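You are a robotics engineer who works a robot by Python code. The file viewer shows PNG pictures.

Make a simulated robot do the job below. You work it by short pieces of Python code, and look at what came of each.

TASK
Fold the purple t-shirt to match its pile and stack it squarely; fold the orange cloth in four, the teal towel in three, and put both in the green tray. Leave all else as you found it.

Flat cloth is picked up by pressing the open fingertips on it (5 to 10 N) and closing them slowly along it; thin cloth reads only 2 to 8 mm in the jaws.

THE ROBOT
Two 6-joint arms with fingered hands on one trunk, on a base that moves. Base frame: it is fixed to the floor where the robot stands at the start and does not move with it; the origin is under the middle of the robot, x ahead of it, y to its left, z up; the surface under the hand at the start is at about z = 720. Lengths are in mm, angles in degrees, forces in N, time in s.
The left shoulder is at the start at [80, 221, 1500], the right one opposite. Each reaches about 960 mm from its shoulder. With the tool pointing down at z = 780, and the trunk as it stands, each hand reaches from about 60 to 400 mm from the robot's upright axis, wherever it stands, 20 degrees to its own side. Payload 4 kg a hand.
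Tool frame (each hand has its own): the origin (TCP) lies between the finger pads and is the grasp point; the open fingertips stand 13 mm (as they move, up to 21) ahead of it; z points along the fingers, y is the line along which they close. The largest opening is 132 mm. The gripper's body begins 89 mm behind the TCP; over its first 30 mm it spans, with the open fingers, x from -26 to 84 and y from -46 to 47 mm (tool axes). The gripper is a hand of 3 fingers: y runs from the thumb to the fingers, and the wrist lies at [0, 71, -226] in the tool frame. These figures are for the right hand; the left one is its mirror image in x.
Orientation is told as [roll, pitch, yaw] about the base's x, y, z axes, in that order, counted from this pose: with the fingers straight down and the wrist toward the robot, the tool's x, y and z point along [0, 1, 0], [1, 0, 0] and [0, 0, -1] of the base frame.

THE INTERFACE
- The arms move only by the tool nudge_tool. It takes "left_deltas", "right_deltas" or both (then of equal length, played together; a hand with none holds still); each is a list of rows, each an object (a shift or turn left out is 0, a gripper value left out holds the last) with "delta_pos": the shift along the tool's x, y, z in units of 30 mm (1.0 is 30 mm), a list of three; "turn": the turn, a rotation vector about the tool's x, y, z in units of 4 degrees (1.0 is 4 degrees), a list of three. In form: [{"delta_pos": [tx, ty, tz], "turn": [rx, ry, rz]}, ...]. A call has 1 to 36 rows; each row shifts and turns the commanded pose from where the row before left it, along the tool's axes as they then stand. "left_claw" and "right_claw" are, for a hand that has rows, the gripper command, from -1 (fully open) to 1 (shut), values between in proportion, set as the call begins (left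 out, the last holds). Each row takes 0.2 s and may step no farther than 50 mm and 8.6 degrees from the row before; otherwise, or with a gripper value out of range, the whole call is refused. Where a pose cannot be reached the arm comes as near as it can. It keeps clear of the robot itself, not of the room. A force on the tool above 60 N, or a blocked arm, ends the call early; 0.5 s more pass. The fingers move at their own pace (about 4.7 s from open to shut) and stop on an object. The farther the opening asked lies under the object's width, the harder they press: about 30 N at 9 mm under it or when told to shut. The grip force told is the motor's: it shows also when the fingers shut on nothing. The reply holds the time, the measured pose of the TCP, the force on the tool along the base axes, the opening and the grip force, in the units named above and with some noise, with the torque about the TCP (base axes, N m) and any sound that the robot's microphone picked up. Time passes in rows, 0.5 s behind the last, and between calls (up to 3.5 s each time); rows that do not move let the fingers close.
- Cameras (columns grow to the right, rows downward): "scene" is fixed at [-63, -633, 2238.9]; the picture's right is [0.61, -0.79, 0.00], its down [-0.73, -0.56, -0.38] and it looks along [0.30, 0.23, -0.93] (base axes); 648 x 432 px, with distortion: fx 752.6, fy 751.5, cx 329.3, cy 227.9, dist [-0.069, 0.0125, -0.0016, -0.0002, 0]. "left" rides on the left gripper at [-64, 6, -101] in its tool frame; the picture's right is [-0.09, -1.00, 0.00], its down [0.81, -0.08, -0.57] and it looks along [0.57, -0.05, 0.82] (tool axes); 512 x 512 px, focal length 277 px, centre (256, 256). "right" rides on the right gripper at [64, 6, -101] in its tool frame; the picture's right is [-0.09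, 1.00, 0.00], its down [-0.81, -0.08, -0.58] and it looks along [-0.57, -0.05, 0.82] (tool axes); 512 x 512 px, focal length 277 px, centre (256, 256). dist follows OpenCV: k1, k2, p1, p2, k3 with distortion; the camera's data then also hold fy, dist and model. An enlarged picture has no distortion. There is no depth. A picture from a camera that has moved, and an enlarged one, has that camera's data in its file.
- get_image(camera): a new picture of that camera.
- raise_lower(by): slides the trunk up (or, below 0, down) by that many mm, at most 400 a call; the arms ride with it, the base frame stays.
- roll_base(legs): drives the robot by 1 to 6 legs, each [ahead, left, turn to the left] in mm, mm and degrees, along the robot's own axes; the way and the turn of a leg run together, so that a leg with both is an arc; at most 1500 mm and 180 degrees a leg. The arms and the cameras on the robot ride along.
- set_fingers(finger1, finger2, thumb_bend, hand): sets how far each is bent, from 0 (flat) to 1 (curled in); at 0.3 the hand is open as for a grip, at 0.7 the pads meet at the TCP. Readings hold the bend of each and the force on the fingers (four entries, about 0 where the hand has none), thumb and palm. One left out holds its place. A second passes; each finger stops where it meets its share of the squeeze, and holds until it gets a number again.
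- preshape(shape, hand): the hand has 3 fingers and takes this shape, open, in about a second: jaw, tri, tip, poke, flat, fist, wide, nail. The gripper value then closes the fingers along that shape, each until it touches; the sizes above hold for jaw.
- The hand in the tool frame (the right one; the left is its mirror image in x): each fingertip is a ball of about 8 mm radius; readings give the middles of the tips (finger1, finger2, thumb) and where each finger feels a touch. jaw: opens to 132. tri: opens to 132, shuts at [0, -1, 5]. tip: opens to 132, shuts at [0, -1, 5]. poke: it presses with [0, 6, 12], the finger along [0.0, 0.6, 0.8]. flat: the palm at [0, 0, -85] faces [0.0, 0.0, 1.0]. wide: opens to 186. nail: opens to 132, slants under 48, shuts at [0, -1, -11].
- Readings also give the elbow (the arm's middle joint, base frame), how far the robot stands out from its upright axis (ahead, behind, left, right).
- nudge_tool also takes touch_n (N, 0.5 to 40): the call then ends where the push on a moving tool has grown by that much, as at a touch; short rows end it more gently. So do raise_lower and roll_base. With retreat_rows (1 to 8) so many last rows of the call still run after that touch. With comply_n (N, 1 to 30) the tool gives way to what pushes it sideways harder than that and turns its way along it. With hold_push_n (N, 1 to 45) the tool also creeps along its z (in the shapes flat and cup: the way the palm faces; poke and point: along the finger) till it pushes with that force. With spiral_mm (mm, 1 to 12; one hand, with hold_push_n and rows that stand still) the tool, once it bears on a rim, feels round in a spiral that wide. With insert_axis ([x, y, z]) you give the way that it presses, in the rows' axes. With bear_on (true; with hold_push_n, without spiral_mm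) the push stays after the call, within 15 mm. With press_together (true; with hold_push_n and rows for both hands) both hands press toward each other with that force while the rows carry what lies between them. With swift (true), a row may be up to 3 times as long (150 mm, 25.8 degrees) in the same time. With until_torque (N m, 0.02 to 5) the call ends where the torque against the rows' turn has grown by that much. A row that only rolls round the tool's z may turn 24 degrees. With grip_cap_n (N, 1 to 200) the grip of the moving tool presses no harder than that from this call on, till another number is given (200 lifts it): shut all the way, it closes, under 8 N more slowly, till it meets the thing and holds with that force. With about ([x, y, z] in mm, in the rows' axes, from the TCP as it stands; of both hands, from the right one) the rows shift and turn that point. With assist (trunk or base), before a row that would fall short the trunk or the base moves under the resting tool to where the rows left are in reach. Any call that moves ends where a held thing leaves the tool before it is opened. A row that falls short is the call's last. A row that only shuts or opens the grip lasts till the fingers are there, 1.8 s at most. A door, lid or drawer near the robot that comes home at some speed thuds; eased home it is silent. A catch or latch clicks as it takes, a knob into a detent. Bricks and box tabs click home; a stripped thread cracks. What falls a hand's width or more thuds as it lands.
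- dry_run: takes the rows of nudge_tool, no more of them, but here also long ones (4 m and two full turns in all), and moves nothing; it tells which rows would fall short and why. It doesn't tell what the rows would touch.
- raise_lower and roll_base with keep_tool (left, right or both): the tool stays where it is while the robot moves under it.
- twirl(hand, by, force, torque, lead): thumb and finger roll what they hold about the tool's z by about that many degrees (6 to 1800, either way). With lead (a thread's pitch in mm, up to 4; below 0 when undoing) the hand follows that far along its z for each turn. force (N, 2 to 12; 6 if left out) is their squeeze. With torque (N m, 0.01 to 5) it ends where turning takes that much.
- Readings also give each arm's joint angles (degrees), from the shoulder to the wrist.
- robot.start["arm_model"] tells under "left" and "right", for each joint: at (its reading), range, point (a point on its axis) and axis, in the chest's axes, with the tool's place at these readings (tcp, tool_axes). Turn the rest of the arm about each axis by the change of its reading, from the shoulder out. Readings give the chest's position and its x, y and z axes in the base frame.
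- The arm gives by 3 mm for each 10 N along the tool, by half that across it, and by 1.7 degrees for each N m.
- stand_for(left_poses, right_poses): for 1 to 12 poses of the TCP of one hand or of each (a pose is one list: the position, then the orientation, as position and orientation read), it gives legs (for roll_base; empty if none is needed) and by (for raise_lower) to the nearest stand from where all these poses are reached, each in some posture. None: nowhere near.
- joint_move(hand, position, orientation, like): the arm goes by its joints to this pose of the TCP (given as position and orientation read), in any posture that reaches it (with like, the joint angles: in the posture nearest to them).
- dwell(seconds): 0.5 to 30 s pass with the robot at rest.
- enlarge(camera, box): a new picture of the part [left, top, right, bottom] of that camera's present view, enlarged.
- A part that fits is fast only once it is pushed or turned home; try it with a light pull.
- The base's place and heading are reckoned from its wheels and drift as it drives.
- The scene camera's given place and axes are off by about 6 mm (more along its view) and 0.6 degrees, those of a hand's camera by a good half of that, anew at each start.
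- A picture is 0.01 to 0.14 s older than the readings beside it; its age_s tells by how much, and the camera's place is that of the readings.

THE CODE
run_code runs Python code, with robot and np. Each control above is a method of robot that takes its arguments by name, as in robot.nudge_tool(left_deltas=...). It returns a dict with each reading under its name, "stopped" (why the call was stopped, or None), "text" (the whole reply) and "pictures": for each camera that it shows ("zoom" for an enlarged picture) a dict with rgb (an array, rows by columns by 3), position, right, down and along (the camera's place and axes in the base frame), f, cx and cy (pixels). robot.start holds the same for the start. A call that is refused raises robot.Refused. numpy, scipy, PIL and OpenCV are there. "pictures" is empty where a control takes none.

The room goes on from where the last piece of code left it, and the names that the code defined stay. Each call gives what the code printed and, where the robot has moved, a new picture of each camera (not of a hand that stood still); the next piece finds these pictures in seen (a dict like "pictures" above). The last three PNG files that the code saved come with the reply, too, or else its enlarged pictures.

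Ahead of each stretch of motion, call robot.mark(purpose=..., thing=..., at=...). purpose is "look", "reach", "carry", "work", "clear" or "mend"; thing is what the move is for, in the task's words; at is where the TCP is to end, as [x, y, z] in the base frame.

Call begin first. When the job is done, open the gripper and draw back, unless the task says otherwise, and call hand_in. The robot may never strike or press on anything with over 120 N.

Request:
begin()

```text
The code runs in /workdir/runs/start0.
time_s: 0.0
left_position: [487.9, -58.4, 866.5]
left_orientation: [0.1, 0.0, 0.0]
left_wrist_force: [0.0, 0.0, 0.0]
left_ft_torque: [0.0, 0.0, 0.0]
left_grip_width: 131.8
left_finger_force: 0.0
left_shape: jaw
left_bend: [0.3, 0.3, 0.3]
left_finger forces: [0.0, 0.1, 0.1, 0.0, 0.1, 0.1]
left_fingertips: [[-11.3, 74.6, 4.8], [11.6, 73.4, 5.4], [-0.1, -75.1, 3.9]]
left_joint angles: [-30.3, 30.5, 0.0, 48.5, 20.6, -113.4, 32.6]
left_elbow: [273.0, 108.0, 1196.0]
right_position: [358.2, -508.6, 830.8]
right_orientation: [0.1, 0.1, 0.0]
right_wrist_force: [0.0, 0.0, 0.0]
right_ft_torque: [0.0, 0.0, 0.0]
right_grip_width: 131.8
right_finger_force: 0.1
right_shape: jaw
right_bend: [0.3, 0.3, 0.3]
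right_finger forces: [0.1, 0.1, 0.0, 0.0, 0.0, 0.0]
right_fingertips: [[11.4, 73.9, 5.7], [-11.9, 74.1, 4.5], [0.0, -75.3, 4.8]]
right_joint angles: [39.6, 12.1, 0.0, 70.2, -26.3, -112.8, -43.2]
right_elbow: [169.0, -295.0, 1142.0]
trunk travel left (down, up): [-753.0, 87.0]
robot x, y, heading: [3.1, 0.4, -0.0]
stands out: [620.0, 290.0, 320.0, 560.0]
chest position: [3.5, -2.1, 1500.1]
chest axes: [[1.0, 0.0, -0.0024], [0.0, 1.0, 0.0014], [0.0024, -0.0014, 1.0]]
at 0 s; pictures: scene, right, left
```

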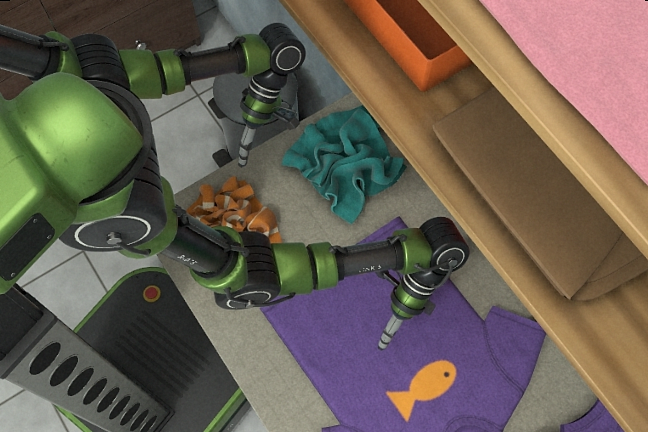

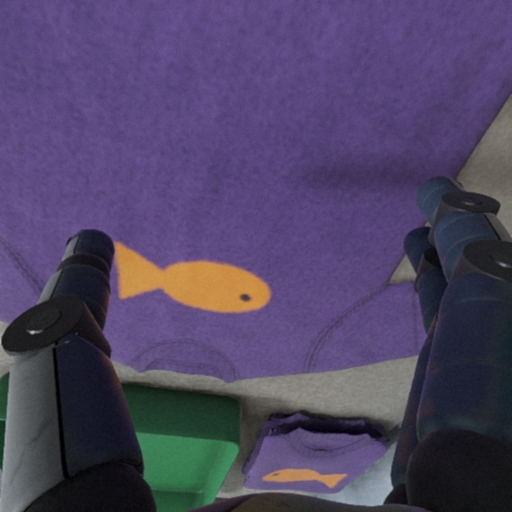

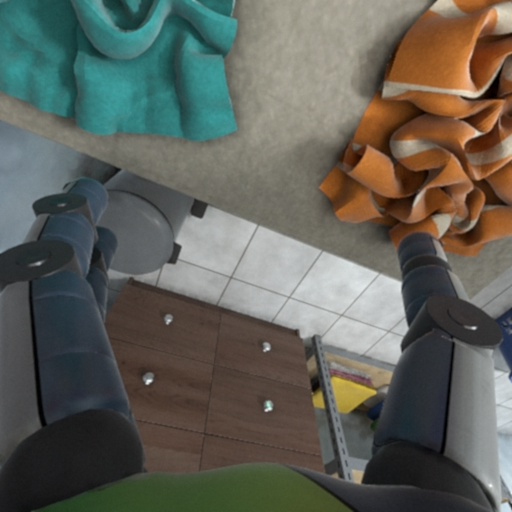

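```python
import json, os
from PIL import Image
import cv2
S=robot.start
for k,v in S.items():
    if k=='pictures':
        for c,p in v.items():
            print(c,{a:(b if a!='rgb' else b.shape) for a,b in p.items()})
    elif k!='text': print(k,v)
print([m for m in dir(robot) if not m.startswith('_')])
print(os.getcwd(), os.listdir('.'))
z=robot.enlarge(camera='scene',box=[0,0,648,432])
print({a:(b if a!='rgb' else b.shape) for a,b in z['pictures']['zoom'].items()})
```

```text
stopped None
time_s 0.0
left_position [487.9, -58.4, 866.5]
left_orientation [0.1, 0.0, 0.0]
left_wrist_force [0.0, 0.0, 0.0]
left_ft_torque [0.0, 0.0, 0.0]
left_grip_width 131.8
left_finger_force 0.0
left_shape jaw
left_bend [0.3, 0.3, 0.3]
left_finger forces [0.0, 0.1, 0.1, 0.0, 0.1, 0.1]
left_fingertips [[-11.3, 74.6, 4.8], [11.6, 73.4, 5.4], [-0.1, -75.1, 3.9]]
left_joint angles [-30.3, 30.5, 0.0, 48.5, 20.6, -113.4, 32.6]
left_elbow [273.0, 108.0, 1196.0]
right_position [358.2, -508.6, 830.8]
right_orientation [0.1, 0.1, 0.0]
right_wrist_force [0.0, 0.0, 0.0]
right_ft_torque [0.0, 0.0, 0.0]
right_grip_width 131.8
right_finger_force 0.1
right_shape jaw
right_bend [0.3, 0.3, 0.3]
right_finger forces [0.1, 0.1, 0.0, 0.0, 0.0, 0.0]
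right_fingertips [[11.4, 73.9, 5.7], [-11.9, 74.1, 4.5], [0.0, -75.3, 4.8]]
right_joint angles [39.6, 12.1, 0.0, 70.2, -26.3, -112.8, -43.2]
right_elbow [169.0, -295.0, 1142.0]
trunk travel left (down, up) [-753.0, 87.0]
robot x, y, heading [3.1, 0.4, -0.0]
stands out [620.0, 290.0, 320.0, 560.0]
chest position [3.5, -2.1, 1500.1]
chest axes [[1.0, 0.0, -0.0024], [0.0, 1.0, 0.0014], [0.0024, -0.0014, 1.0]]
scene {'position': array([ -63. , -633. , 2238.9]), 'right': array([ 0.6104, -0.7921,  0.    ]), 'down': array([-0.7332, -0.5649, -0.3786]), 'along': array([ 0.2999,  0.2311, -0.9256]), 'f': 752.6, 'cx': 329.3, 'cy': 227.9, 'fy': 751.5, 'dist': array([-0.069 ,  0.0125, -0.0016, -0.0002,  0.    ]), 'model': 'radial', 'age_s': 0.066, 'rgb': (432, 648, 3)}
right {'position': array([ 364.6, -444.2,  931.8]), 'right': array([ 9.956e-01, -9.340e-02, -5.000e-04]), 'down': array([-0.0762, -0.8152,  0.5742]), 'along': array([-0.0541, -0.5716, -0.8188]), 'f': 277.4, 'cx': 256.0, 'cy': 256.0, 'age_s': 0.035, 'rgb': (512, 512, 3)}
left {'position': array([ 494.3, -123.4,  967.2]), 'right': array([-9.957e-01, -9.220e-02,  2.000e-04]), 'down': array([-0.0752,  0.8139,  0.5761]), 'along': array([-0.0533,  0.5736, -0.8174]), 'f': 277.4, 'cx': 256.0, 'cy': 256.0, 'age_s': 0.049, 'rgb': (512, 512, 3)}
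arm_model {'left': {'at': [-30.27, 30.49, 0.0, 48.48, 20.64, -113.39, 32.62], 'range': [[-107.0, 107.0], [-66.0, 124.0], [0.0, 0.0], [2.0, 147.0], [-164.0, 164.0], [-115.0, 115.0], [-172.0, 172.0]], 'point': [[76.2, 223.1, 103.6], [76.5, 223.0, 0.0], [126.0, 194.0, -96.8], [269.7, 110.1, -303.3], [356.4, 59.6, -361.2], [553.6, -55.6, -405.1], [508.8, -55.7, -458.9]], 'axis': [[-0.0024, 0.0014, 1.0], [-0.5041, -0.8636, 0.0], [0.0, 0.0, 0.0], [-0.5041, -0.8636, 0.0], [-0.8481, 0.4951, 0.1886], [-0.4144, -0.8417, 0.3462], [0.6397, 0.0012, 0.7686]], 'slides': [False, False, False, False, False, False, False], 'tcp': [483.8, -55.9, -630.9], 'tool_axes': [[0.0, 1.0, -0.0015], [1.0, 0.0, 0.004], [0.004, -0.0015, -1.0]]}, 'right': {'at': [39.58, 12.13, 0.0, 70.17, -26.33, -112.79, -43.23], 'range': [[-107.0, 107.0], [-66.0, 124.0], [0.0, 0.0], [2.0, 147.0], [-164.0, 164.0], [-115.0, 115.0], [-172.0, 172.0]], 'point': [[76.2, -218.6, 104.2], [76.5, -218.7, 0.6], [94.9, -233.9, -109.3], [166.6, -293.1, -357.7], [246.4, -359.0, -409.7], [424.1, -505.9, -440.2], [379.3, -506.0, -494.0]], 'axis': [[0.0024, -0.0014, -1.0], [-0.6372, -0.7707, -0.0004], [0.0, 0.0, 0.0], [-0.6372, -0.7707, -0.0004], [0.7641, -0.6317, -0.1312], [-0.5264, -0.728, 0.4393], [-0.6399, -0.0011, -0.7684]], 'slides': [False, False, False, False, False, False, False], 'tcp': [354.3, -506.2, -666.1], 'tool_axes': [[0.0, 1.0, -0.0014], [1.0, 0.0, 0.0038], [0.0038, -0.0014, -1.0]]}}
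['Refused', 'start']
/workdir/runs/start0 ['now.json', '.link', '.new', '.mark', '.shown', 'printed.txt', 'pics']
{'position': array([ -63. , -633. , 2238.9]), 'right': array([ 0.6104, -0.7921,  0.    ]), 'down': array([-0.7332, -0.5649, -0.3786]), 'along': array([ 0.2999,  0.2311, -0.9256]), 'f': 738.6, 'cx': 329.3, 'cy': 227.5, 'age_s': 0.066, 'rgb': (436, 648, 3)}
at 0 s; pictures: 002_zoom.png
```

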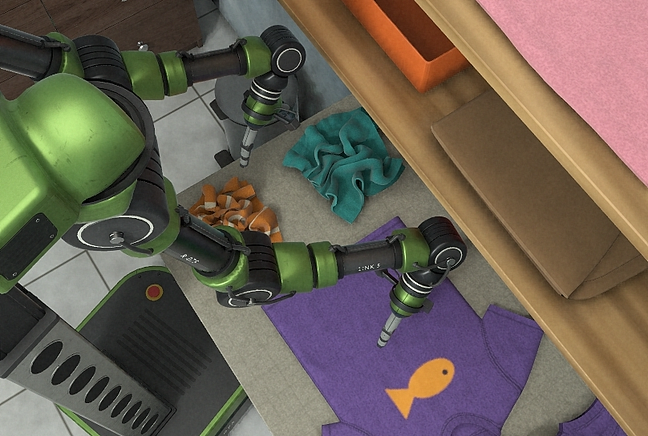

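```python
from PIL import ImageDraw
from scipy.spatial.transform import Rotation as Rot
ZT=720.
def proj(p,P):
    P=np.asarray(P,float); d=P-p['position']
    x=d@p['right']; y=d@p['down']; z=d@p['along']
    z=np.where(z>1e-6,z,np.nan)
    a=x/z;b=y/z
    if 'dist' in p and p['dist'] is not None:
        k1,k2,p1,p2,k3=p['dist']; r2=a*a+b*b
        s=1+k1*r2+k2*r2**2+k3*r2**3
        a,b=a*s+2*p1*a*b+p2*(r2+2*a*a), b*s+p1*(r2+2*b*b)+2*p2*a*b
    return np.stack([p['f']*a+p['cx'],p.get('fy',p['f'])*b+p['cy']],-1)
def ray(p,u,v):
    if 'dist' in p and p['dist'] is not None:
        K=np.array([[p['f'],0,p['cx']],[0,p.get('fy',p['f']),p['cy']],[0,0,1]])
        a,b=cv2.undistortPoints(np.array([[[u,v]]],float),K,np.array(p['dist']))[0,0]
    else:
        a=(u-p['cx'])/p['f']; b=(v-p['cy'])/p['f']
    d=a*p['right']+b*p['down']+p['along']
    return d/np.linalg.norm(d)
def back(p,u,v,z=None):
    z=ZT if z is None else z
    d=ray(p,u,v); t=(z-p['position'][2])/d[2]
    return p['position']+t*d
def tri(obs):
    A=np.zeros((3,3));b=np.zeros(3)
    for p,u,v in obs:
        d=ray(p,u,v);M=np.eye(3)-np.outer(d,d);A+=M;b+=M@p['position']
    X=np.linalg.solve(A,b)
    return X,[np.round(proj(p,X)-[u,v],1) for p,u,v in obs]
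def ortho(p,x0,x1,y0,y1,s=1.,z=None,grid=50,name=None):
    # picture: up = +x, left = +y
    z=ZT if z is None else z
    H=int((x1-x0)*s);W=int((y1-y0)*s)
    X=x1-(np.arange(H)+.5)/s;Y=y1-(np.arange(W)+.5)/s
    P=np.stack([np.repeat(X[:,None],W,1),np.repeat(Y[None],H,0),np.full((H,W),z)],-1)
    uv=np.nan_to_num(proj(p,P),nan=-10).astype(np.float32)
    im=cv2.remap(np.ascontiguousarray(p['rgb']),uv[...,0],uv[...,1],cv2.INTER_CUBIC)
    if grid:
        I=Image.fromarray(im);D=ImageDraw.Draw(I,'RGBA')
        for x in np.arange(np.ceil(x0/grid)*grid,x1,grid):
            r=(x1-x)*s;D.line([(0,r),(W,r)],fill=(255,255,255,70));D.text((2,r-11),str(int(x)),fill=(255,255,0,255))
        for y in np.arange(np.ceil(y0/grid)*grid,y1,grid):
            c=(y1-y)*s;D.line([(c,0),(c,H)],fill=(255,255,255,70));D.text((c+2,2),str(int(y)),fill=(255,255,0,255))
        im=np.array(I)
    if name: Image.fromarray(im).save(name)
    return im
P0=S['pictures']
ortho(P0['scene'],0,900,-1100,300,0.9,name='a.png',grid=100)
ortho(P0['right'],0,900,-1500,-300,1,name='b.png',grid=100)
ortho(P0['left'],100,800,-300,300,1.2,name='c.png',grid=100);
```

```text
at 0 s; pictures: a.png, b.png, c.png
```

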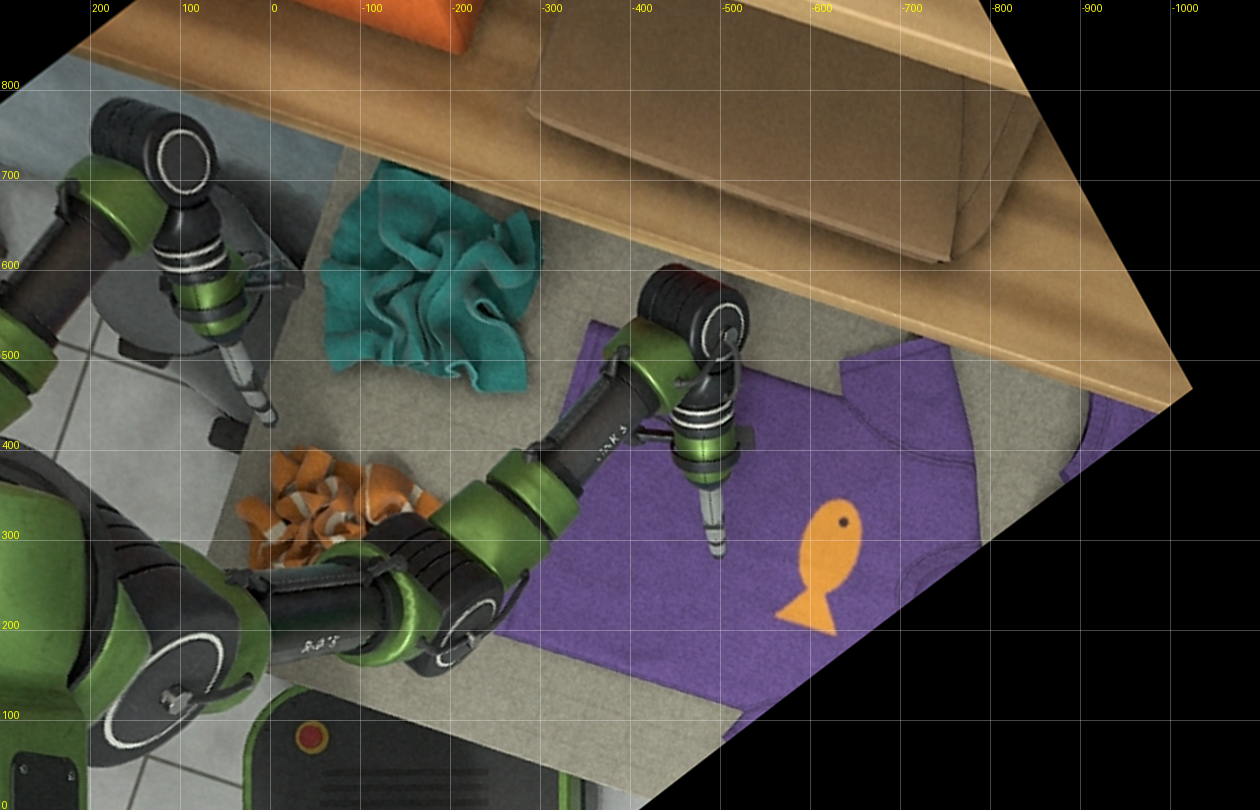

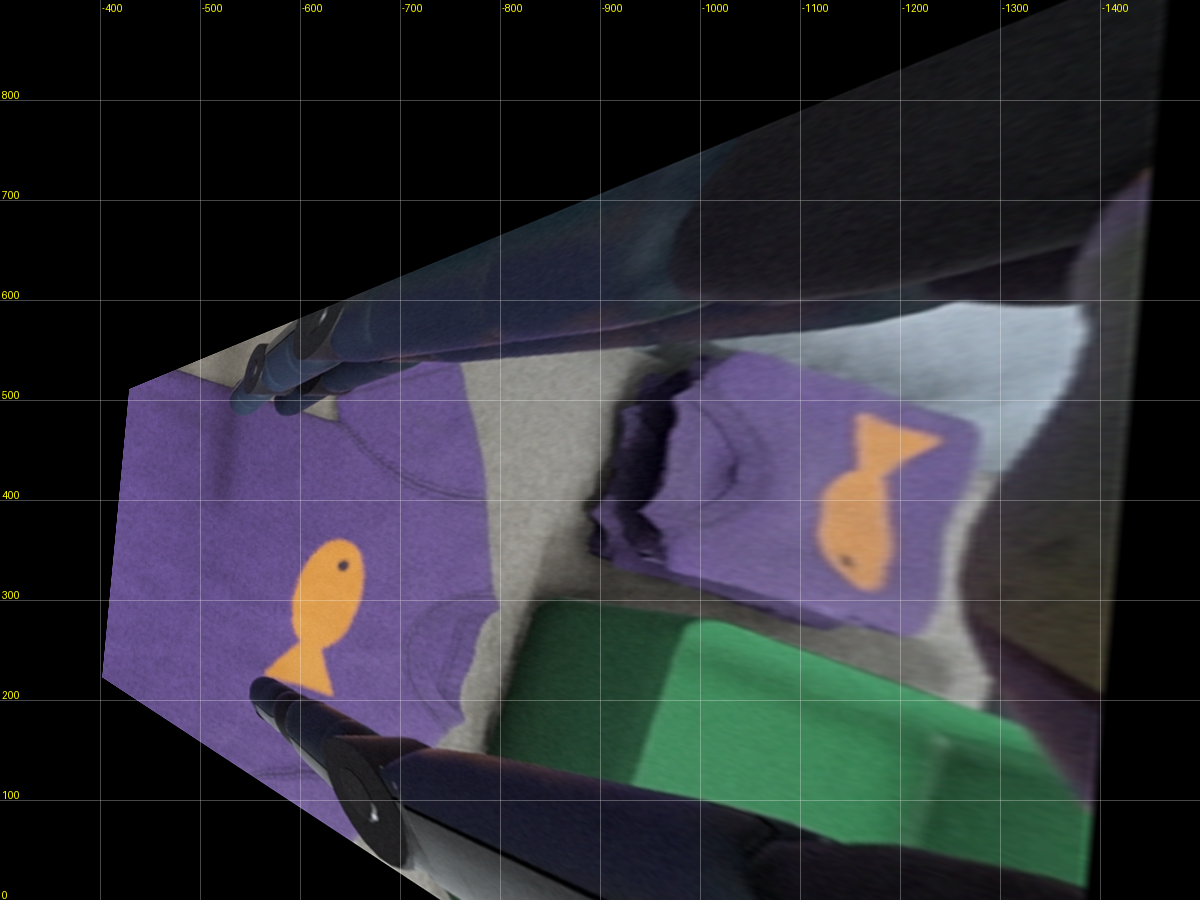

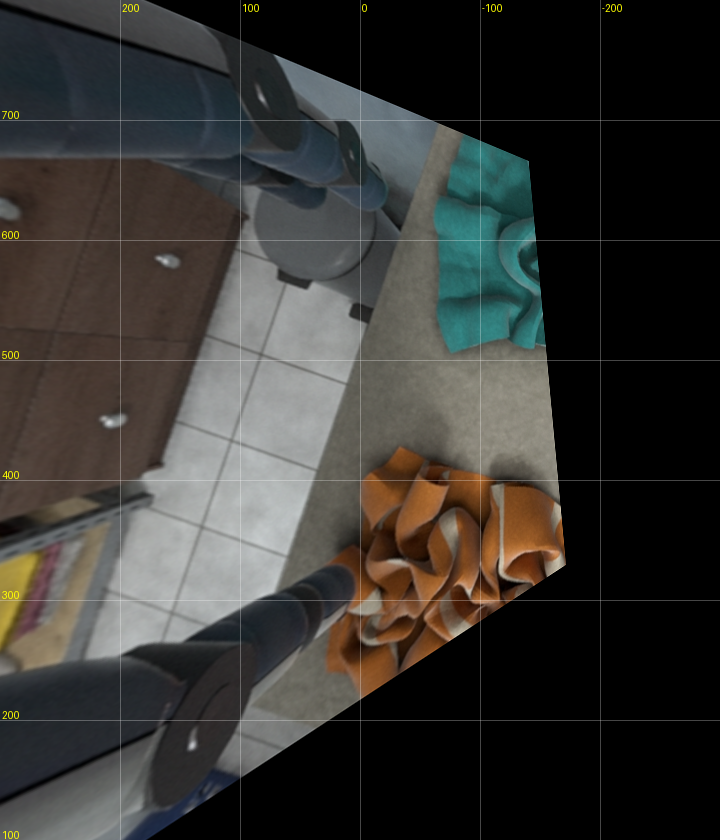

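```python
def zoom(cam,box,name=None):
    p=robot.enlarge(camera=cam,box=box)['pictures']['zoom']
    if name: Image.fromarray(p['rgb']).save(name)
    return p
z1=zoom('right',[220,370,420,510],'a.png')
z2=zoom('scene',[270,90,420,230],'b.png')
z3=zoom('scene',[170,160,300,260],'c.png')
print(z1['rgb'].shape,z2['rgb'].shape)
```

```text
(512, 512, 3) (436, 648, 3)
at 0 s; pictures: a.png, b.png, c.png
```

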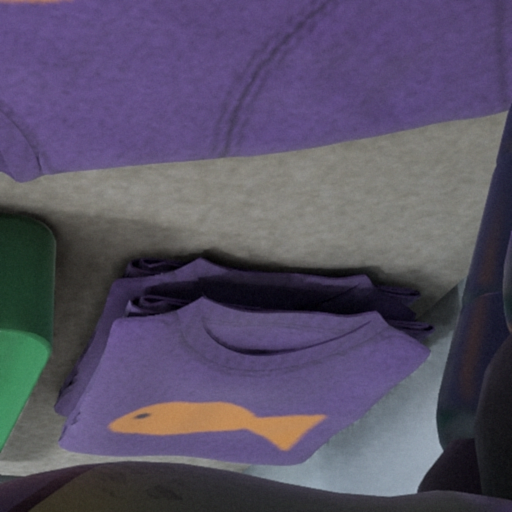

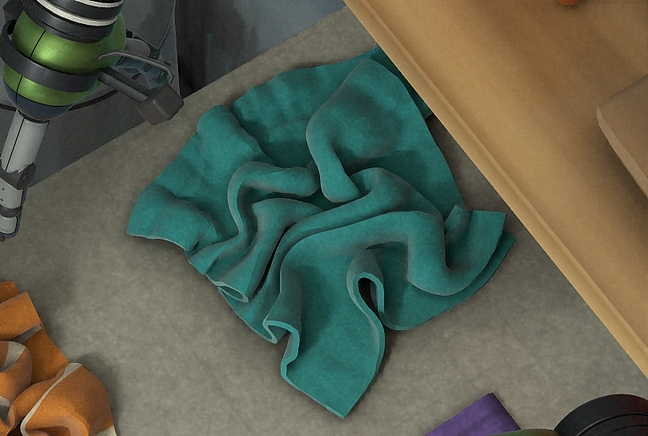

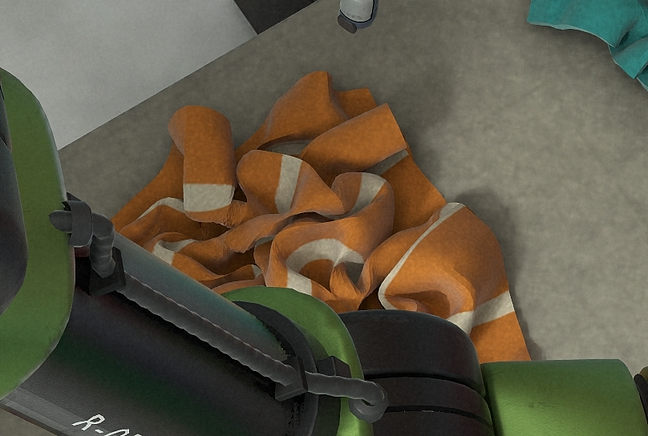

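```python
sc=P0['scene']
# table edges
for nm,p,uv in [('sc front',sc,(160,255)),('sc front2',sc,(268,431)),('sc left1',sc,(176,193)),('sc left2',sc,(350,95)),
                ('L left1',P0['left'],(5,122)),('L left2',P0['left'],(395,280)),('L corner',P0['left'],(470,305))]:
    print(nm,back(p,*uv).round(0))
# fish eye / tail by two cameras
zs=zoom('scene',[370,340,480,430]); zr=zoom('right',[100,210,290,340])
Image.fromarray(zs['rgb']).save('a.png');Image.fromarray(zr['rgb']).save('b.png')
z4=zoom('scene',[30,230,300,432],'c.png')
```

```text
sc front [156.  -3. 720.]
sc front2 [  11. -423.  720.]
sc left1 [287.  68. 720.]
sc left2 [727. -86. 720.]
L left1 [694. -64. 720.]
L left2 [314.  69. 720.]
L corner [206. 100. 720.]
at 0 s; pictures: a.png, b.png, c.png
```

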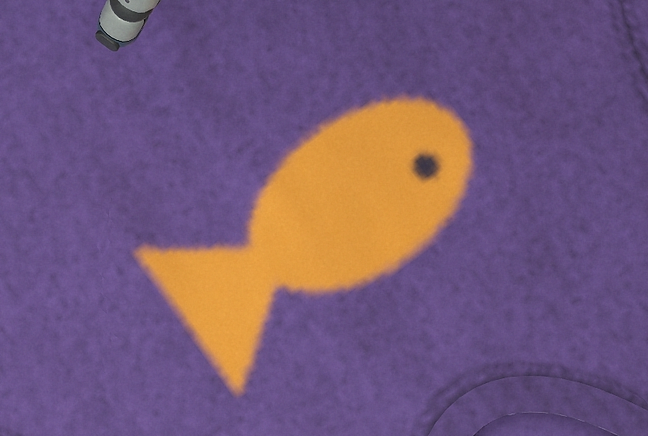

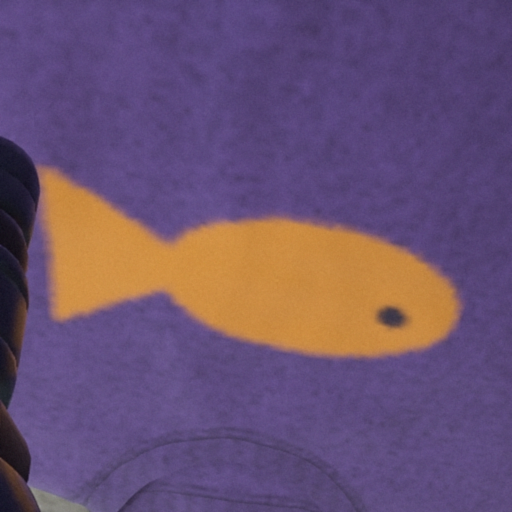

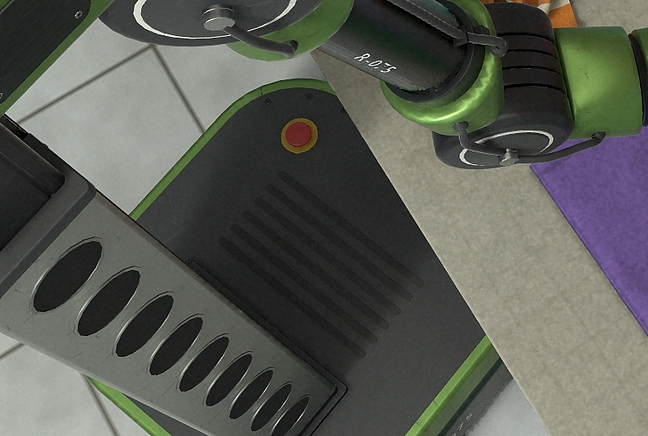

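```python
for nm,a,b in [('eye',(426,166),(391,317)),('tail1',(134,249),(38,163)),('tail2',(239,397),(56,322))]:
    print(nm,back(zs,*a,722).round(1),back(zr,*b,722).round(1),tri([(zs,*a),(zr,*b)]))
AM=S['arm_model']
R0=np.array([[0,1,0],[1,0,0],[0,0,-1.]]).T
def rpy2R(o): return Rot.from_euler('xyz',o,degrees=True).as_matrix()@R0
def R2rpy(R): return Rot.from_matrix(R@R0.T).as_euler('xyz',degrees=True)
def fk(h,q):
    m=AM[h];R=np.eye(3);t=np.zeros(3);pts=[];axs=[]
    for i in range(7):
        p=np.array(m['point'][i]);a=np.array(m['axis'][i],float)
        pts.append(R@p+t);axs.append(R@a)
        if i==2: continue
        Ri=Rot.from_rotvec(a/np.linalg.norm(a)*np.radians(q[i]-m['at'][i])).as_matrix()
        t=t+R@(p-Ri@p);R=R@Ri
    return R@np.array(m['tcp'])+t,R@np.array(m['tool_axes']).T,np.array(pts),np.array(axs)
IDX=[0,1,3,4,5,6]
def ik(h,p,R,q0,it=60):
    q=np.array(q0,float);rg=np.array(AM[h]['range'])
    for _ in range(it):
        pp,RR,pts,axs=fk(h,q)
        e=np.r_[p-pp,200*Rot.from_matrix(R@RR.T).as_rotvec()]
        if np.linalg.norm(e)<0.3:break
        J=np.array([np.r_[np.cross(axs[i],pp-pts[i]),200*axs[i]] for i in IDX]).T
        dq=np.degrees(J.T@np.linalg.solve(J@J.T+25*np.eye(6),e))
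        dq*=min(1,20/np.abs(dq).max())
        q[IDX]+=dq;q=np.clip(q,rg[:,0],rg[:,1])
    return q,np.linalg.norm(e)
for h in('left','right'):
    p,R,pts,axs=fk(h,AM[h]['at']);print(h,np.linalg.norm(pts[3]-pts[1]),np.linalg.norm(pts[5]-pts[3]),R.T@(pts[5]-p),R.T@(pts[6]-p))
a=back(P0['left'],5,122);b=back(P0['left'],395,280);print(np.degrees(np.arctan2((a-b)[1],(a-b)[0])))
a=back(sc,160,255);b=back(sc,268,431);print(np.degrees(np.arctan2((a-b)[1],(a-b)[0]))-90)
a=back(sc,281,0);b=back(sc,630,431);print(np.degrees(np.arctan2((a-b)[1],(a-b)[0]))-90)
zz=zoom('scene',[240,0,648,270],'a.png')
```

```text
eye [ 319.1 -638.5  722. ] [ 334.6 -641.9  722. ] (array([ 327.42317085, -641.40894383,  717.71603855]), [array([15.1, -9.5]), array([-18.3,  -7.4])])
tail1 [ 215.3 -561.   722. ] [ 226.7 -562.2  722. ] (array([ 219.11001944, -563.64895429,  713.58212595]), [array([9. , 0.1]), array([-9.5, -7.6])])
tail2 [ 192.6 -631.1  722. ] [ 205.8 -632.5  722. ] (array([ 197.43614518, -634.68680453,  714.95216511]), [array([12. , -1.7]), array([-11.4,  -7.1])])
left 376.91317302530035 344.12053120963304 [-3.8700000e-02  7.0703200e+01 -2.2552125e+02] [-5.800000e-02  2.568800e+01 -1.719003e+02]
right 376.87167577306735 344.0876923111316 [-1.6260000e-02  7.0658420e+01 -2.2563518e+02] [-4.0940000e-02  2.5653980e+01 -1.7200528e+02]
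-19.324760276229178
-19.032173191611648
-18.08313187106762
at 0 s; pictures: a.png
```

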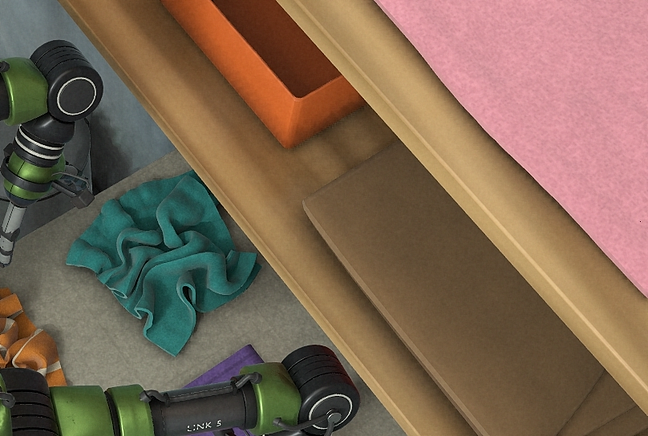

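```python
from scipy.spatial.transform import Slerp
from scipy.interpolate import CubicSpline, PchipInterpolator
TH=-19.2
RT=Rot.from_euler('z',TH,degrees=True).as_matrix()   # table -> base
def T2B(p): return np.asarray(p,float)@RT.T
def B2T(p): return np.asarray(p,float)@RT
def toT(p):
    q=dict(p)
    for k in('position','right','down','along'): q[k]=B2T(p[k])
    return q
def Rax(ax,deg): return Rot.from_euler(ax,deg,degrees=True).as_matrix()
def ori(yaw,tilt=0,az=0):
    # table frame: yaw about z, then fingers lean by tilt toward azimuth az
    a=np.radians(az);ax=np.array([np.sin(a),-np.cos(a),0])
    return Rot.from_rotvec(ax*np.radians(tilt)).as_matrix()@Rax('z',yaw)@R0
ST=dict(S)
def upd(r):
    for k,v in r.items():
        if k!='pictures': ST[k]=v
    return r
def pose(h): return B2T(ST[h+'_position']),RT.T@rpy2R(ST[h+'_orientation'])
def show(r=None):
    if r is not None and r.get('stopped'): print('STOPPED',r['stopped'])
    for h in('left','right'):
        p,R=pose(h)
        print(h,p.round(1),'rpy',R2rpy(R).round(1),'F',B2T(ST[h+'_wrist_force']).round(1),'w',ST[h+'_grip_width'],'gf',ST[h+'_finger_force'],'q',ST[h+'_joint angles'])
    b=ST['robot x, y, heading'];print('base',B2T([b[0],b[1],0])[:2].round(1),round(b[2]-TH,1),'chest z',ST['chest position'][2],'t',ST['time_s'])
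def rows_from(poses,start):
    p,R=start;out=[]
    for p2,R2 in poses:
        out.append({'delta_pos':[float(x) for x in R.T@(p2-p)/30],'turn':[float(x) for x in np.degrees(Rot.from_matrix(R.T@R2).as_rotvec())/4]})
        p,R=p2,R2
    return out
def curve(keys):
    # keys: list of (p,R); returns function of s in [0,1] and weighted length
    P=np.array([k[0] for k in keys],float);Rs=Rot.from_matrix([k[1] for k in keys])
    d=np.linalg.norm(np.diff(P,axis=0),axis=1);a=np.degrees((Rs[:-1].inv()*Rs[1:]).magnitude())
    w=np.maximum(np.maximum(d,a*4.5),1e-3);s=np.r_[0,np.cumsum(w)]/w.sum()
    f=PchipInterpolator(s,P);g=Slerp(s,Rs)
    return (lambda t:(f(min(1,max(0,t))),g(min(1,max(0,t))).as_matrix())),w.sum()
def ease(n,k=2):
    v=np.ones(n)
    for i in range(min(k,n//2)): v[i]=v[-1-i]=(i+1)/(k+1)
    return np.cumsum(v)/v.sum()
def plan(left=None,right=None,step=35,n=None,k=2,start=None):
    cs={}
    for h,keys in(('left',left),('right',right)):
        if keys is not None:
            st=(start or {}).get(h) or pose(h)
            cs[h]=(st,)+curve([st]+[(np.array(p,float),R) for p,R in keys])
    n=n or max(2,int(np.ceil(max(c[2] for c in cs.values())/step))+k)
    while True:
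        out={h:[c[1](t) for t in ease(n,k)] for h,c in cs.items()}
        rows={h:rows_from(out[h],cs[h][0]) for h in cs}
        if all(np.linalg.norm(r['delta_pos'])*30<49 and np.linalg.norm(r['turn'])*4<8.5 for h in rows for r in rows[h]):break
        n+=1
    return out,rows
def chestT(base=None):
    if base is None: return B2T(ST['chest position']),RT.T@np.array(ST['chest axes']).T
    X,Y,hd,z=base;return np.array([X,Y,z],float),Rax('z',hd)
def check(out,base=None,q0=None,verbose=True,every=1):
    c,C=chestT(base);res={}
    for h,ps in out.items():
        q=np.array((q0 or {}).get(h,ST[h+'_joint angles']),float);L=[]
        for i,(p,R) in enumerate(ps):
            q,e=ik(h,C.T@(p-c),C.T@R,q);pts=fk(h,q)[2]@C.T+c
            L.append((q.copy(),e,pts))
            if verbose and (i%every==0 or i==len(ps)-1 or e>2): print(h[0],i,p.round(0),'q',q[IDX].round(0),'e',round(e,1),'elb',pts[3].round(0),'wr',pts[5].round(0))
        res[h]=L
    return res
def dry(rows):
    r=robot.dry_run(**{h+'_deltas':v for h,v in rows.items()});print(r['text'][:900]);return r
def go(rows,**kw):
    n=len(next(iter(rows.values())));r=None
    for i in range(0,n,36):
        r=upd(robot.nudge_tool(**{h+'_deltas':v[i:i+36] for h,v in rows.items()},**kw))
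        if r['stopped']:break
    show(r);return r
def mark(purpose,thing,at): robot.mark(purpose=purpose,thing=thing,at=[float(x) for x in T2B(at)])
def claw(w): return float(np.clip(1-2*w/132,-1,1))
show()
tgt=(B2T([430,-300,935]),ori(45-TH,35,-45-TH))
out,rows=plan(right=[tgt]);check(out,every=3);dry(rows)
```

```text
left [480.  105.3 866.5] rpy [ 0.1  0.  19.2] F [0. 0. 0.] w 131.8 gf 0.0 q [-30.3, 30.5, 0.0, 48.5, 20.6, -113.4, 32.6]
right [ 505.5 -362.5  830.8] rpy [ 0.1  0.1 19.2] F [0. 0. 0.] w 131.8 gf 0.1 q [39.6, 12.1, 0.0, 70.2, -26.3, -112.8, -43.2]
base [2.8 1.4] 19.2 chest z 1500.1 t 0.0
r 0 [ 506. -353.  835.] q [  38.   11.   72.  -27. -113.  -43.] e 0.2 elb [ 250. -217. 1139.] wr [ 568. -324. 1061.]
r 3 [ 505. -280.  870.] q [  23.   -1.   92.  -34. -112.  -41.] e 0.0 elb [ 181. -184. 1125.] wr [ 523. -205. 1093.]
r 6 [ 505. -197.  909.] q [   2.   -8.  103.  -43. -110.  -36.] e 0.0 elb [ 132. -187. 1124.] wr [ 462.  -88. 1114.]
r 9 [ 505. -142.  935.] q [ -11.  -10.  106.  -50. -111.  -33.] e 0.2 elb [ 123. -197. 1124.] wr [ 419.  -22. 1120.]
every row is in reach
right fingertips at the last pose, as now bent (base frame): [[477.0, -242.0, 925.0], [490.0, -256.0, 939.0], [378.0, -354.0, 933.0]]
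at 0 s; pictures: scene
```

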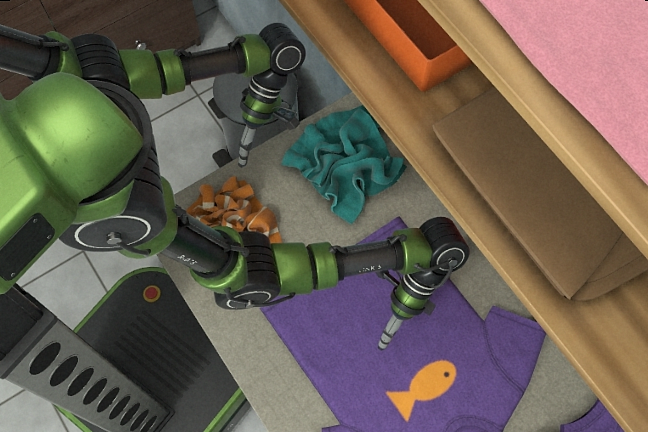

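```python
tgt=(B2T([400,-400,940]),ori(45-TH,35,-45-TH))
out,rows=plan(right=[tgt]);check(out,every=4)
mark('look','shelf above the table, shirt pile and green tray',tgt[0])
r=go(rows);P1=r['pictures'];print(P1.keys())
```

```text
r 0 [ 506. -358.  835.] q [  38.   11.   72.  -27. -112.  -44.] e 0.2 elb [ 252. -218. 1140.] wr [ 568. -328. 1062.]
r 4 [ 507. -304.  885.] q [  25.   -3.   97.  -38. -106.  -47.] e 0.0 elb [ 163. -184. 1124.] wr [ 505. -216. 1105.]
r 8 [ 509. -251.  935.] q [  9. -15. 110. -50. -97. -45.] e 0.0 elb [  92. -192. 1128.] wr [ 430. -132. 1124.]
r 9 [ 509. -246.  940.] q [  8. -15. 111. -51. -96. -45.] e 0.1 elb [  86. -195. 1129.] wr [ 423. -126. 1125.]
left [480.3 105.4 866.8] rpy [ 0.1  0.1 19.2] F [-0.3  0.4  0. ] w 131.8 gf 0.1 q [-30.3, 30.8, 0.0, 47.9, 20.6, -113.2, 32.6]
right [ 508.1 -245.6  941.1] rpy [-35.1   0.1  64.2] F [-0.5 -2.2  0. ] w 131.8 gf 0.1 q [7.3, -15.9, 0.0, 111.8, -51.6, -96.2, -45.0]
base [2.8 1.4] 19.2 chest z 1500.1 t 3.5
dict_keys([])
at 4 s; pictures: scene, right
```

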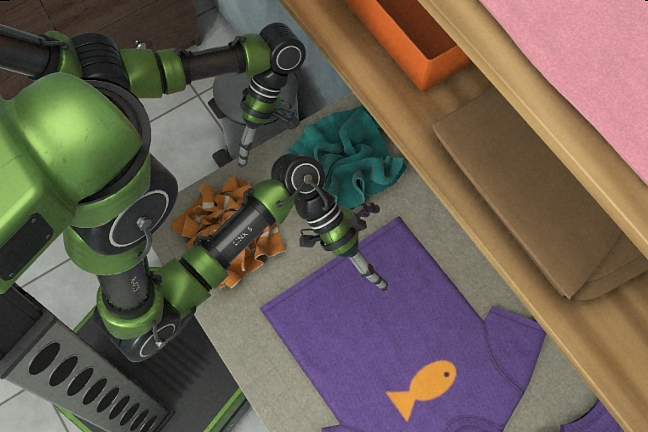

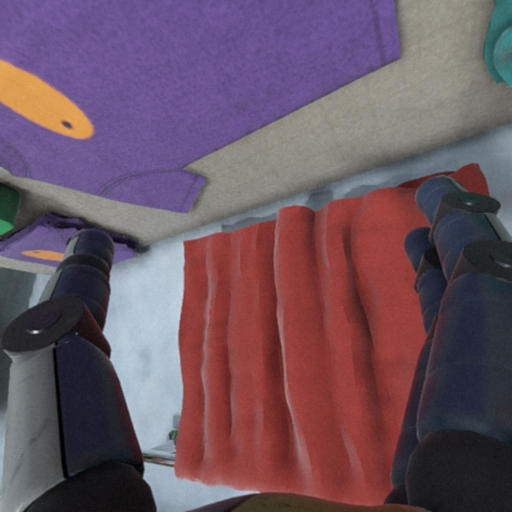

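```python
P1={k:toT(v) for k,v in seen.items()};P0T={k:toT(v) for k,v in P0.items()}
def zoomT(cam,box,name=None): return toT(zoom(cam,box,name))
def onX(p,u,v,X):
    d=ray(p,u,v);return p['position']+d*(X-p['position'][0])/d[0]
p=P1['right'];print(p['position'])
for uv in[(510,125),(330,181),(150,246)]:print('wall foot',back(p,*uv).round(0))
for uv in[(176,475),(385,505),(145,456),(185,241),(477,165),(250,492)]:print(uv,onX(p,*uv,770).round(0),onX(p,*uv,820).round(0))
z=zoomT('scene',[320,180,410,240],'a.png')
z=zoomT('right',[0,160,200,360],'b.png')
Image.fromarray(ortho(P1['scene'],100,900,-900,250,1.1,grid=100)).save('c.png')
```

```text
[ 411.19326694 -191.63148809  986.5       ]
wall foot [830. -34. 720.]
wall foot [ 817. -269.  720.]
wall foot [ 832. -720.  720.]
(176, 475) [ 770. -544. 1143.] [ 820. -594. 1164.]
(385, 505) [ 770. -260. 1133.] [ 820. -270. 1153.]
(145, 456) [ 770. -613. 1126.] [ 820. -671. 1145.]
(185, 241) [ 770. -544.  773.] [ 820. -593.  744.]
(477, 165) [770. -96. 795.] [820. -83. 768.]
(250, 492) [ 770. -418. 1145.] [ 820. -450. 1167.]
at 4 s; pictures: a.png, b.png, c.png
```

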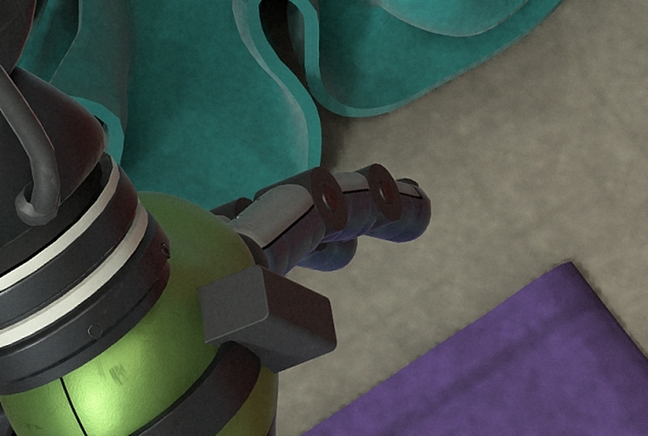

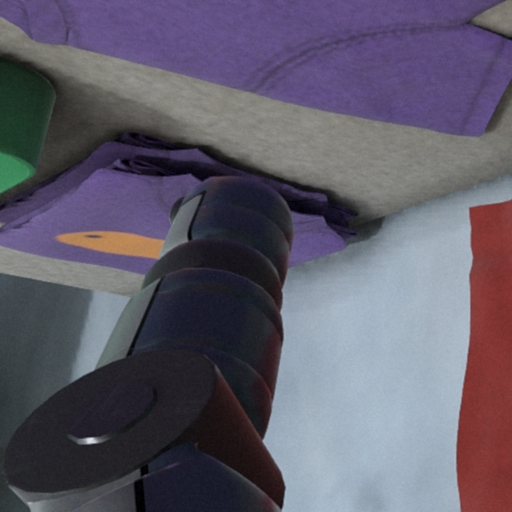

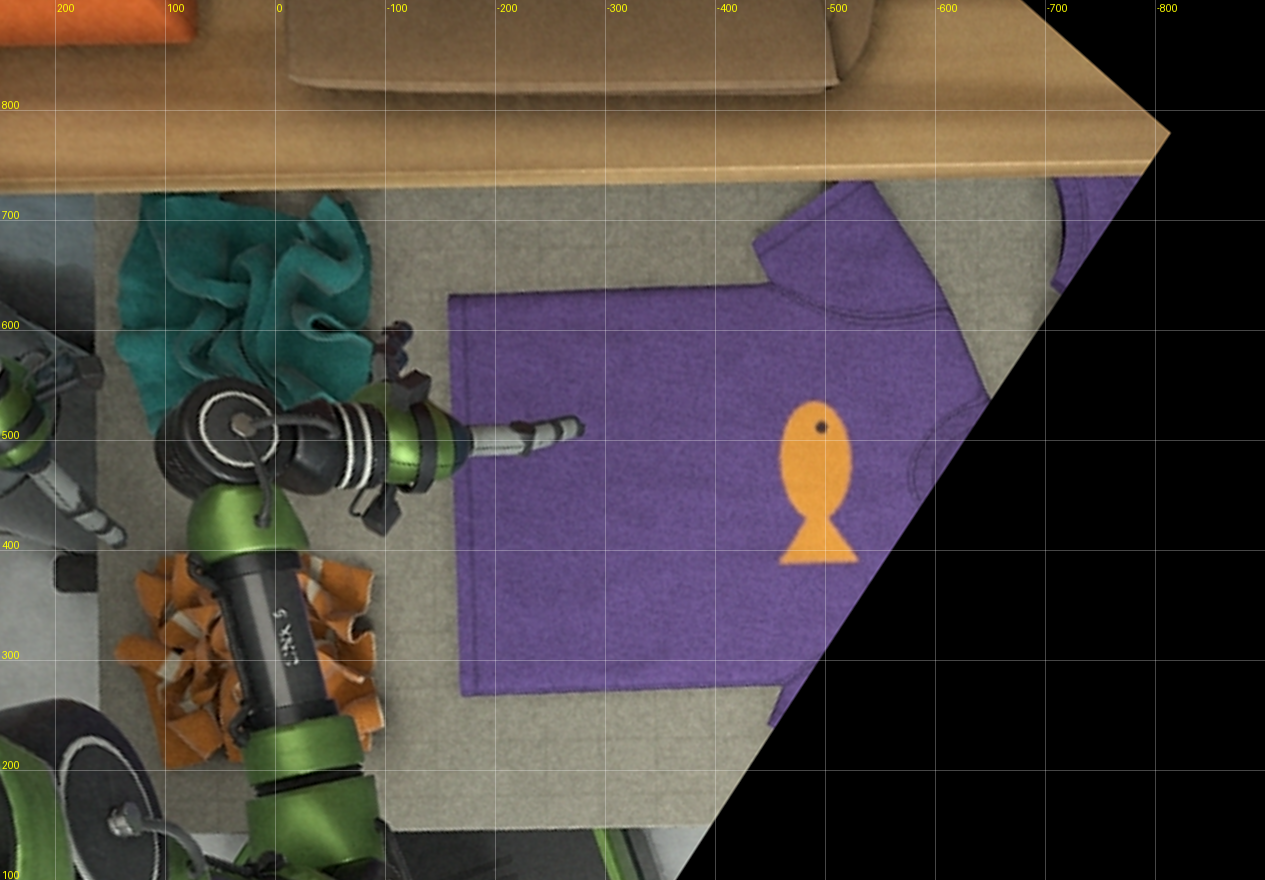

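```python
print(onX(p,165,510,825).round(0))
zA=zoomT('right',[340,0,440,100]);zB=zoomT('right',[150,140,240,230]);zC=zoomT('right',[0,60,110,170])
Image.fromarray(np.hstack([zA['rgb'],zB['rgb'],zC['rgb']])).save('a.png')
A=ortho(P1['right'],150,850,-1050,-100,1.,z=722,grid=50);B=ortho(P0T['right'],150,850,-1050,-100,1.,z=722,grid=50)
Image.fromarray(A).save('b.png');Image.fromarray(B).save('c.png')
# flip-and-fold plan
base=(-30,-410,0,1270)
def seq(h,keys,base,q0=None,n=None):
    q=np.array(q0 if q0 is not None else ST[h+'_joint angles'],float);c,C=chestT(base)
    for pp,R in keys:
        q,e=ik(h,C.T@(np.array(pp,float)-c),C.T@R,q,150);pts=fk(h,q)[2]@C.T+c
        print(h[0],np.round(pp),'q',q[IDX].round(0),'e',round(e,1),'elb',pts[3].round(0),'wr',pts[5].round(0))
    return q
for h,Y,yw in(('left',-175,90),('right',-630,-90)):
    seq(h,[((375,Y,733),ori(yw)),((420,Y,900),ori(yw,20)),((400,Y,1050),ori(yw,45)),((270,Y,1120),ori(yw,30)),((320,Y,1120),ori(yw,50)),((450,Y,900),ori(yw,30)),((600,Y,740),ori(yw,10)),((330,Y,733),ori(yw))],base)
```

```text
[ 825. -620. 1217.]
l [ 375 -175  733] q [  14.   -6.  113.   42. -112.   91.] e 0.0 elb [  48. -188.  893.] wr [ 375. -104.  959.]
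l [ 420 -175  900] q [  16.    0.  135.   51. -115.   99.] e 11.7 elb [  86. -177.  895.] wr [ 343. -104. 1112.]
l [ 400 -175 1050] q [  23.    3.  147.   63. -115.  102.] e 67.7 elb [  99. -166.  897.] wr [ 287.  -85. 1174.]
l [ 270 -175 1120] q [  38.   35.  147.  113. -115.  166.] e 115.8 elb [240. -38. 983.] wr [ 262.  -20. 1326.]
l [ 320 -175 1120] q [  39.    7.  147.   86. -115.  120.] e 146.5 elb [ 113. -135.  903.] wr [ 255.  -20. 1194.]
l [ 450 -175  900] q [  16.   -2.  134.   49. -108.   89.] e 0.0 elb [  69. -181.  894.] wr [ 337. -104. 1095.]
l [ 600 -175  740] q [  9.  22.  78.  41. -96.  83.] e 0.1 elb [ 222. -159.  938.] wr [ 561. -104.  962.]
l [ 330 -175  733] q [  16.  -12.  119.   42. -113.   89.] e 0.0 elb [   6. -200.  896.] wr [ 330. -104.  959.]
r [ 375 -630  733] q [  12.   -6.  113.   42. -111.   92.] e 0.0 elb [  45. -629.  894.] wr [ 375. -701.  959.]
r [ 420 -630  900] q [  14.   -0.  135.   50. -115.  100.] e 5.3 elb [  83. -638.  896.] wr [ 343. -701. 1112.]
r [ 400 -630 1050] q [  20.    2.  147.   60. -115.  103.] e 74.6 elb [  95. -647.  897.] wr [ 290. -719. 1171.]
r [ 270 -630 1120] q [  34.   35.  147.  111. -115.  168.] e 121.1 elb [ 249. -767.  985.] wr [ 271. -782. 1328.]
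r [ 320 -630 1120] q [  35.    5.  147.   82. -115.  120.] e 158.1 elb [ 106. -670.  901.] wr [ 265. -779. 1186.]
r [ 450 -630  900] q [  14.   -3.  135.   48. -106.   90.] e 0.2 elb [  66. -634.  894.] wr [ 337. -701. 1096.]
r [ 600 -630  740] q [  8.  22.  78.  41. -95.  84.] e 0.1 elb [ 221. -653.  937.] wr [ 561. -701.  962.]
r [ 330 -630  733] q [  14.  -13.  120.   42. -112.   90.] e 0.0 elb [   2. -618.  897.] wr [ 330. -701.  959.]
at 4 s; pictures: a.png, b.png, c.png
```

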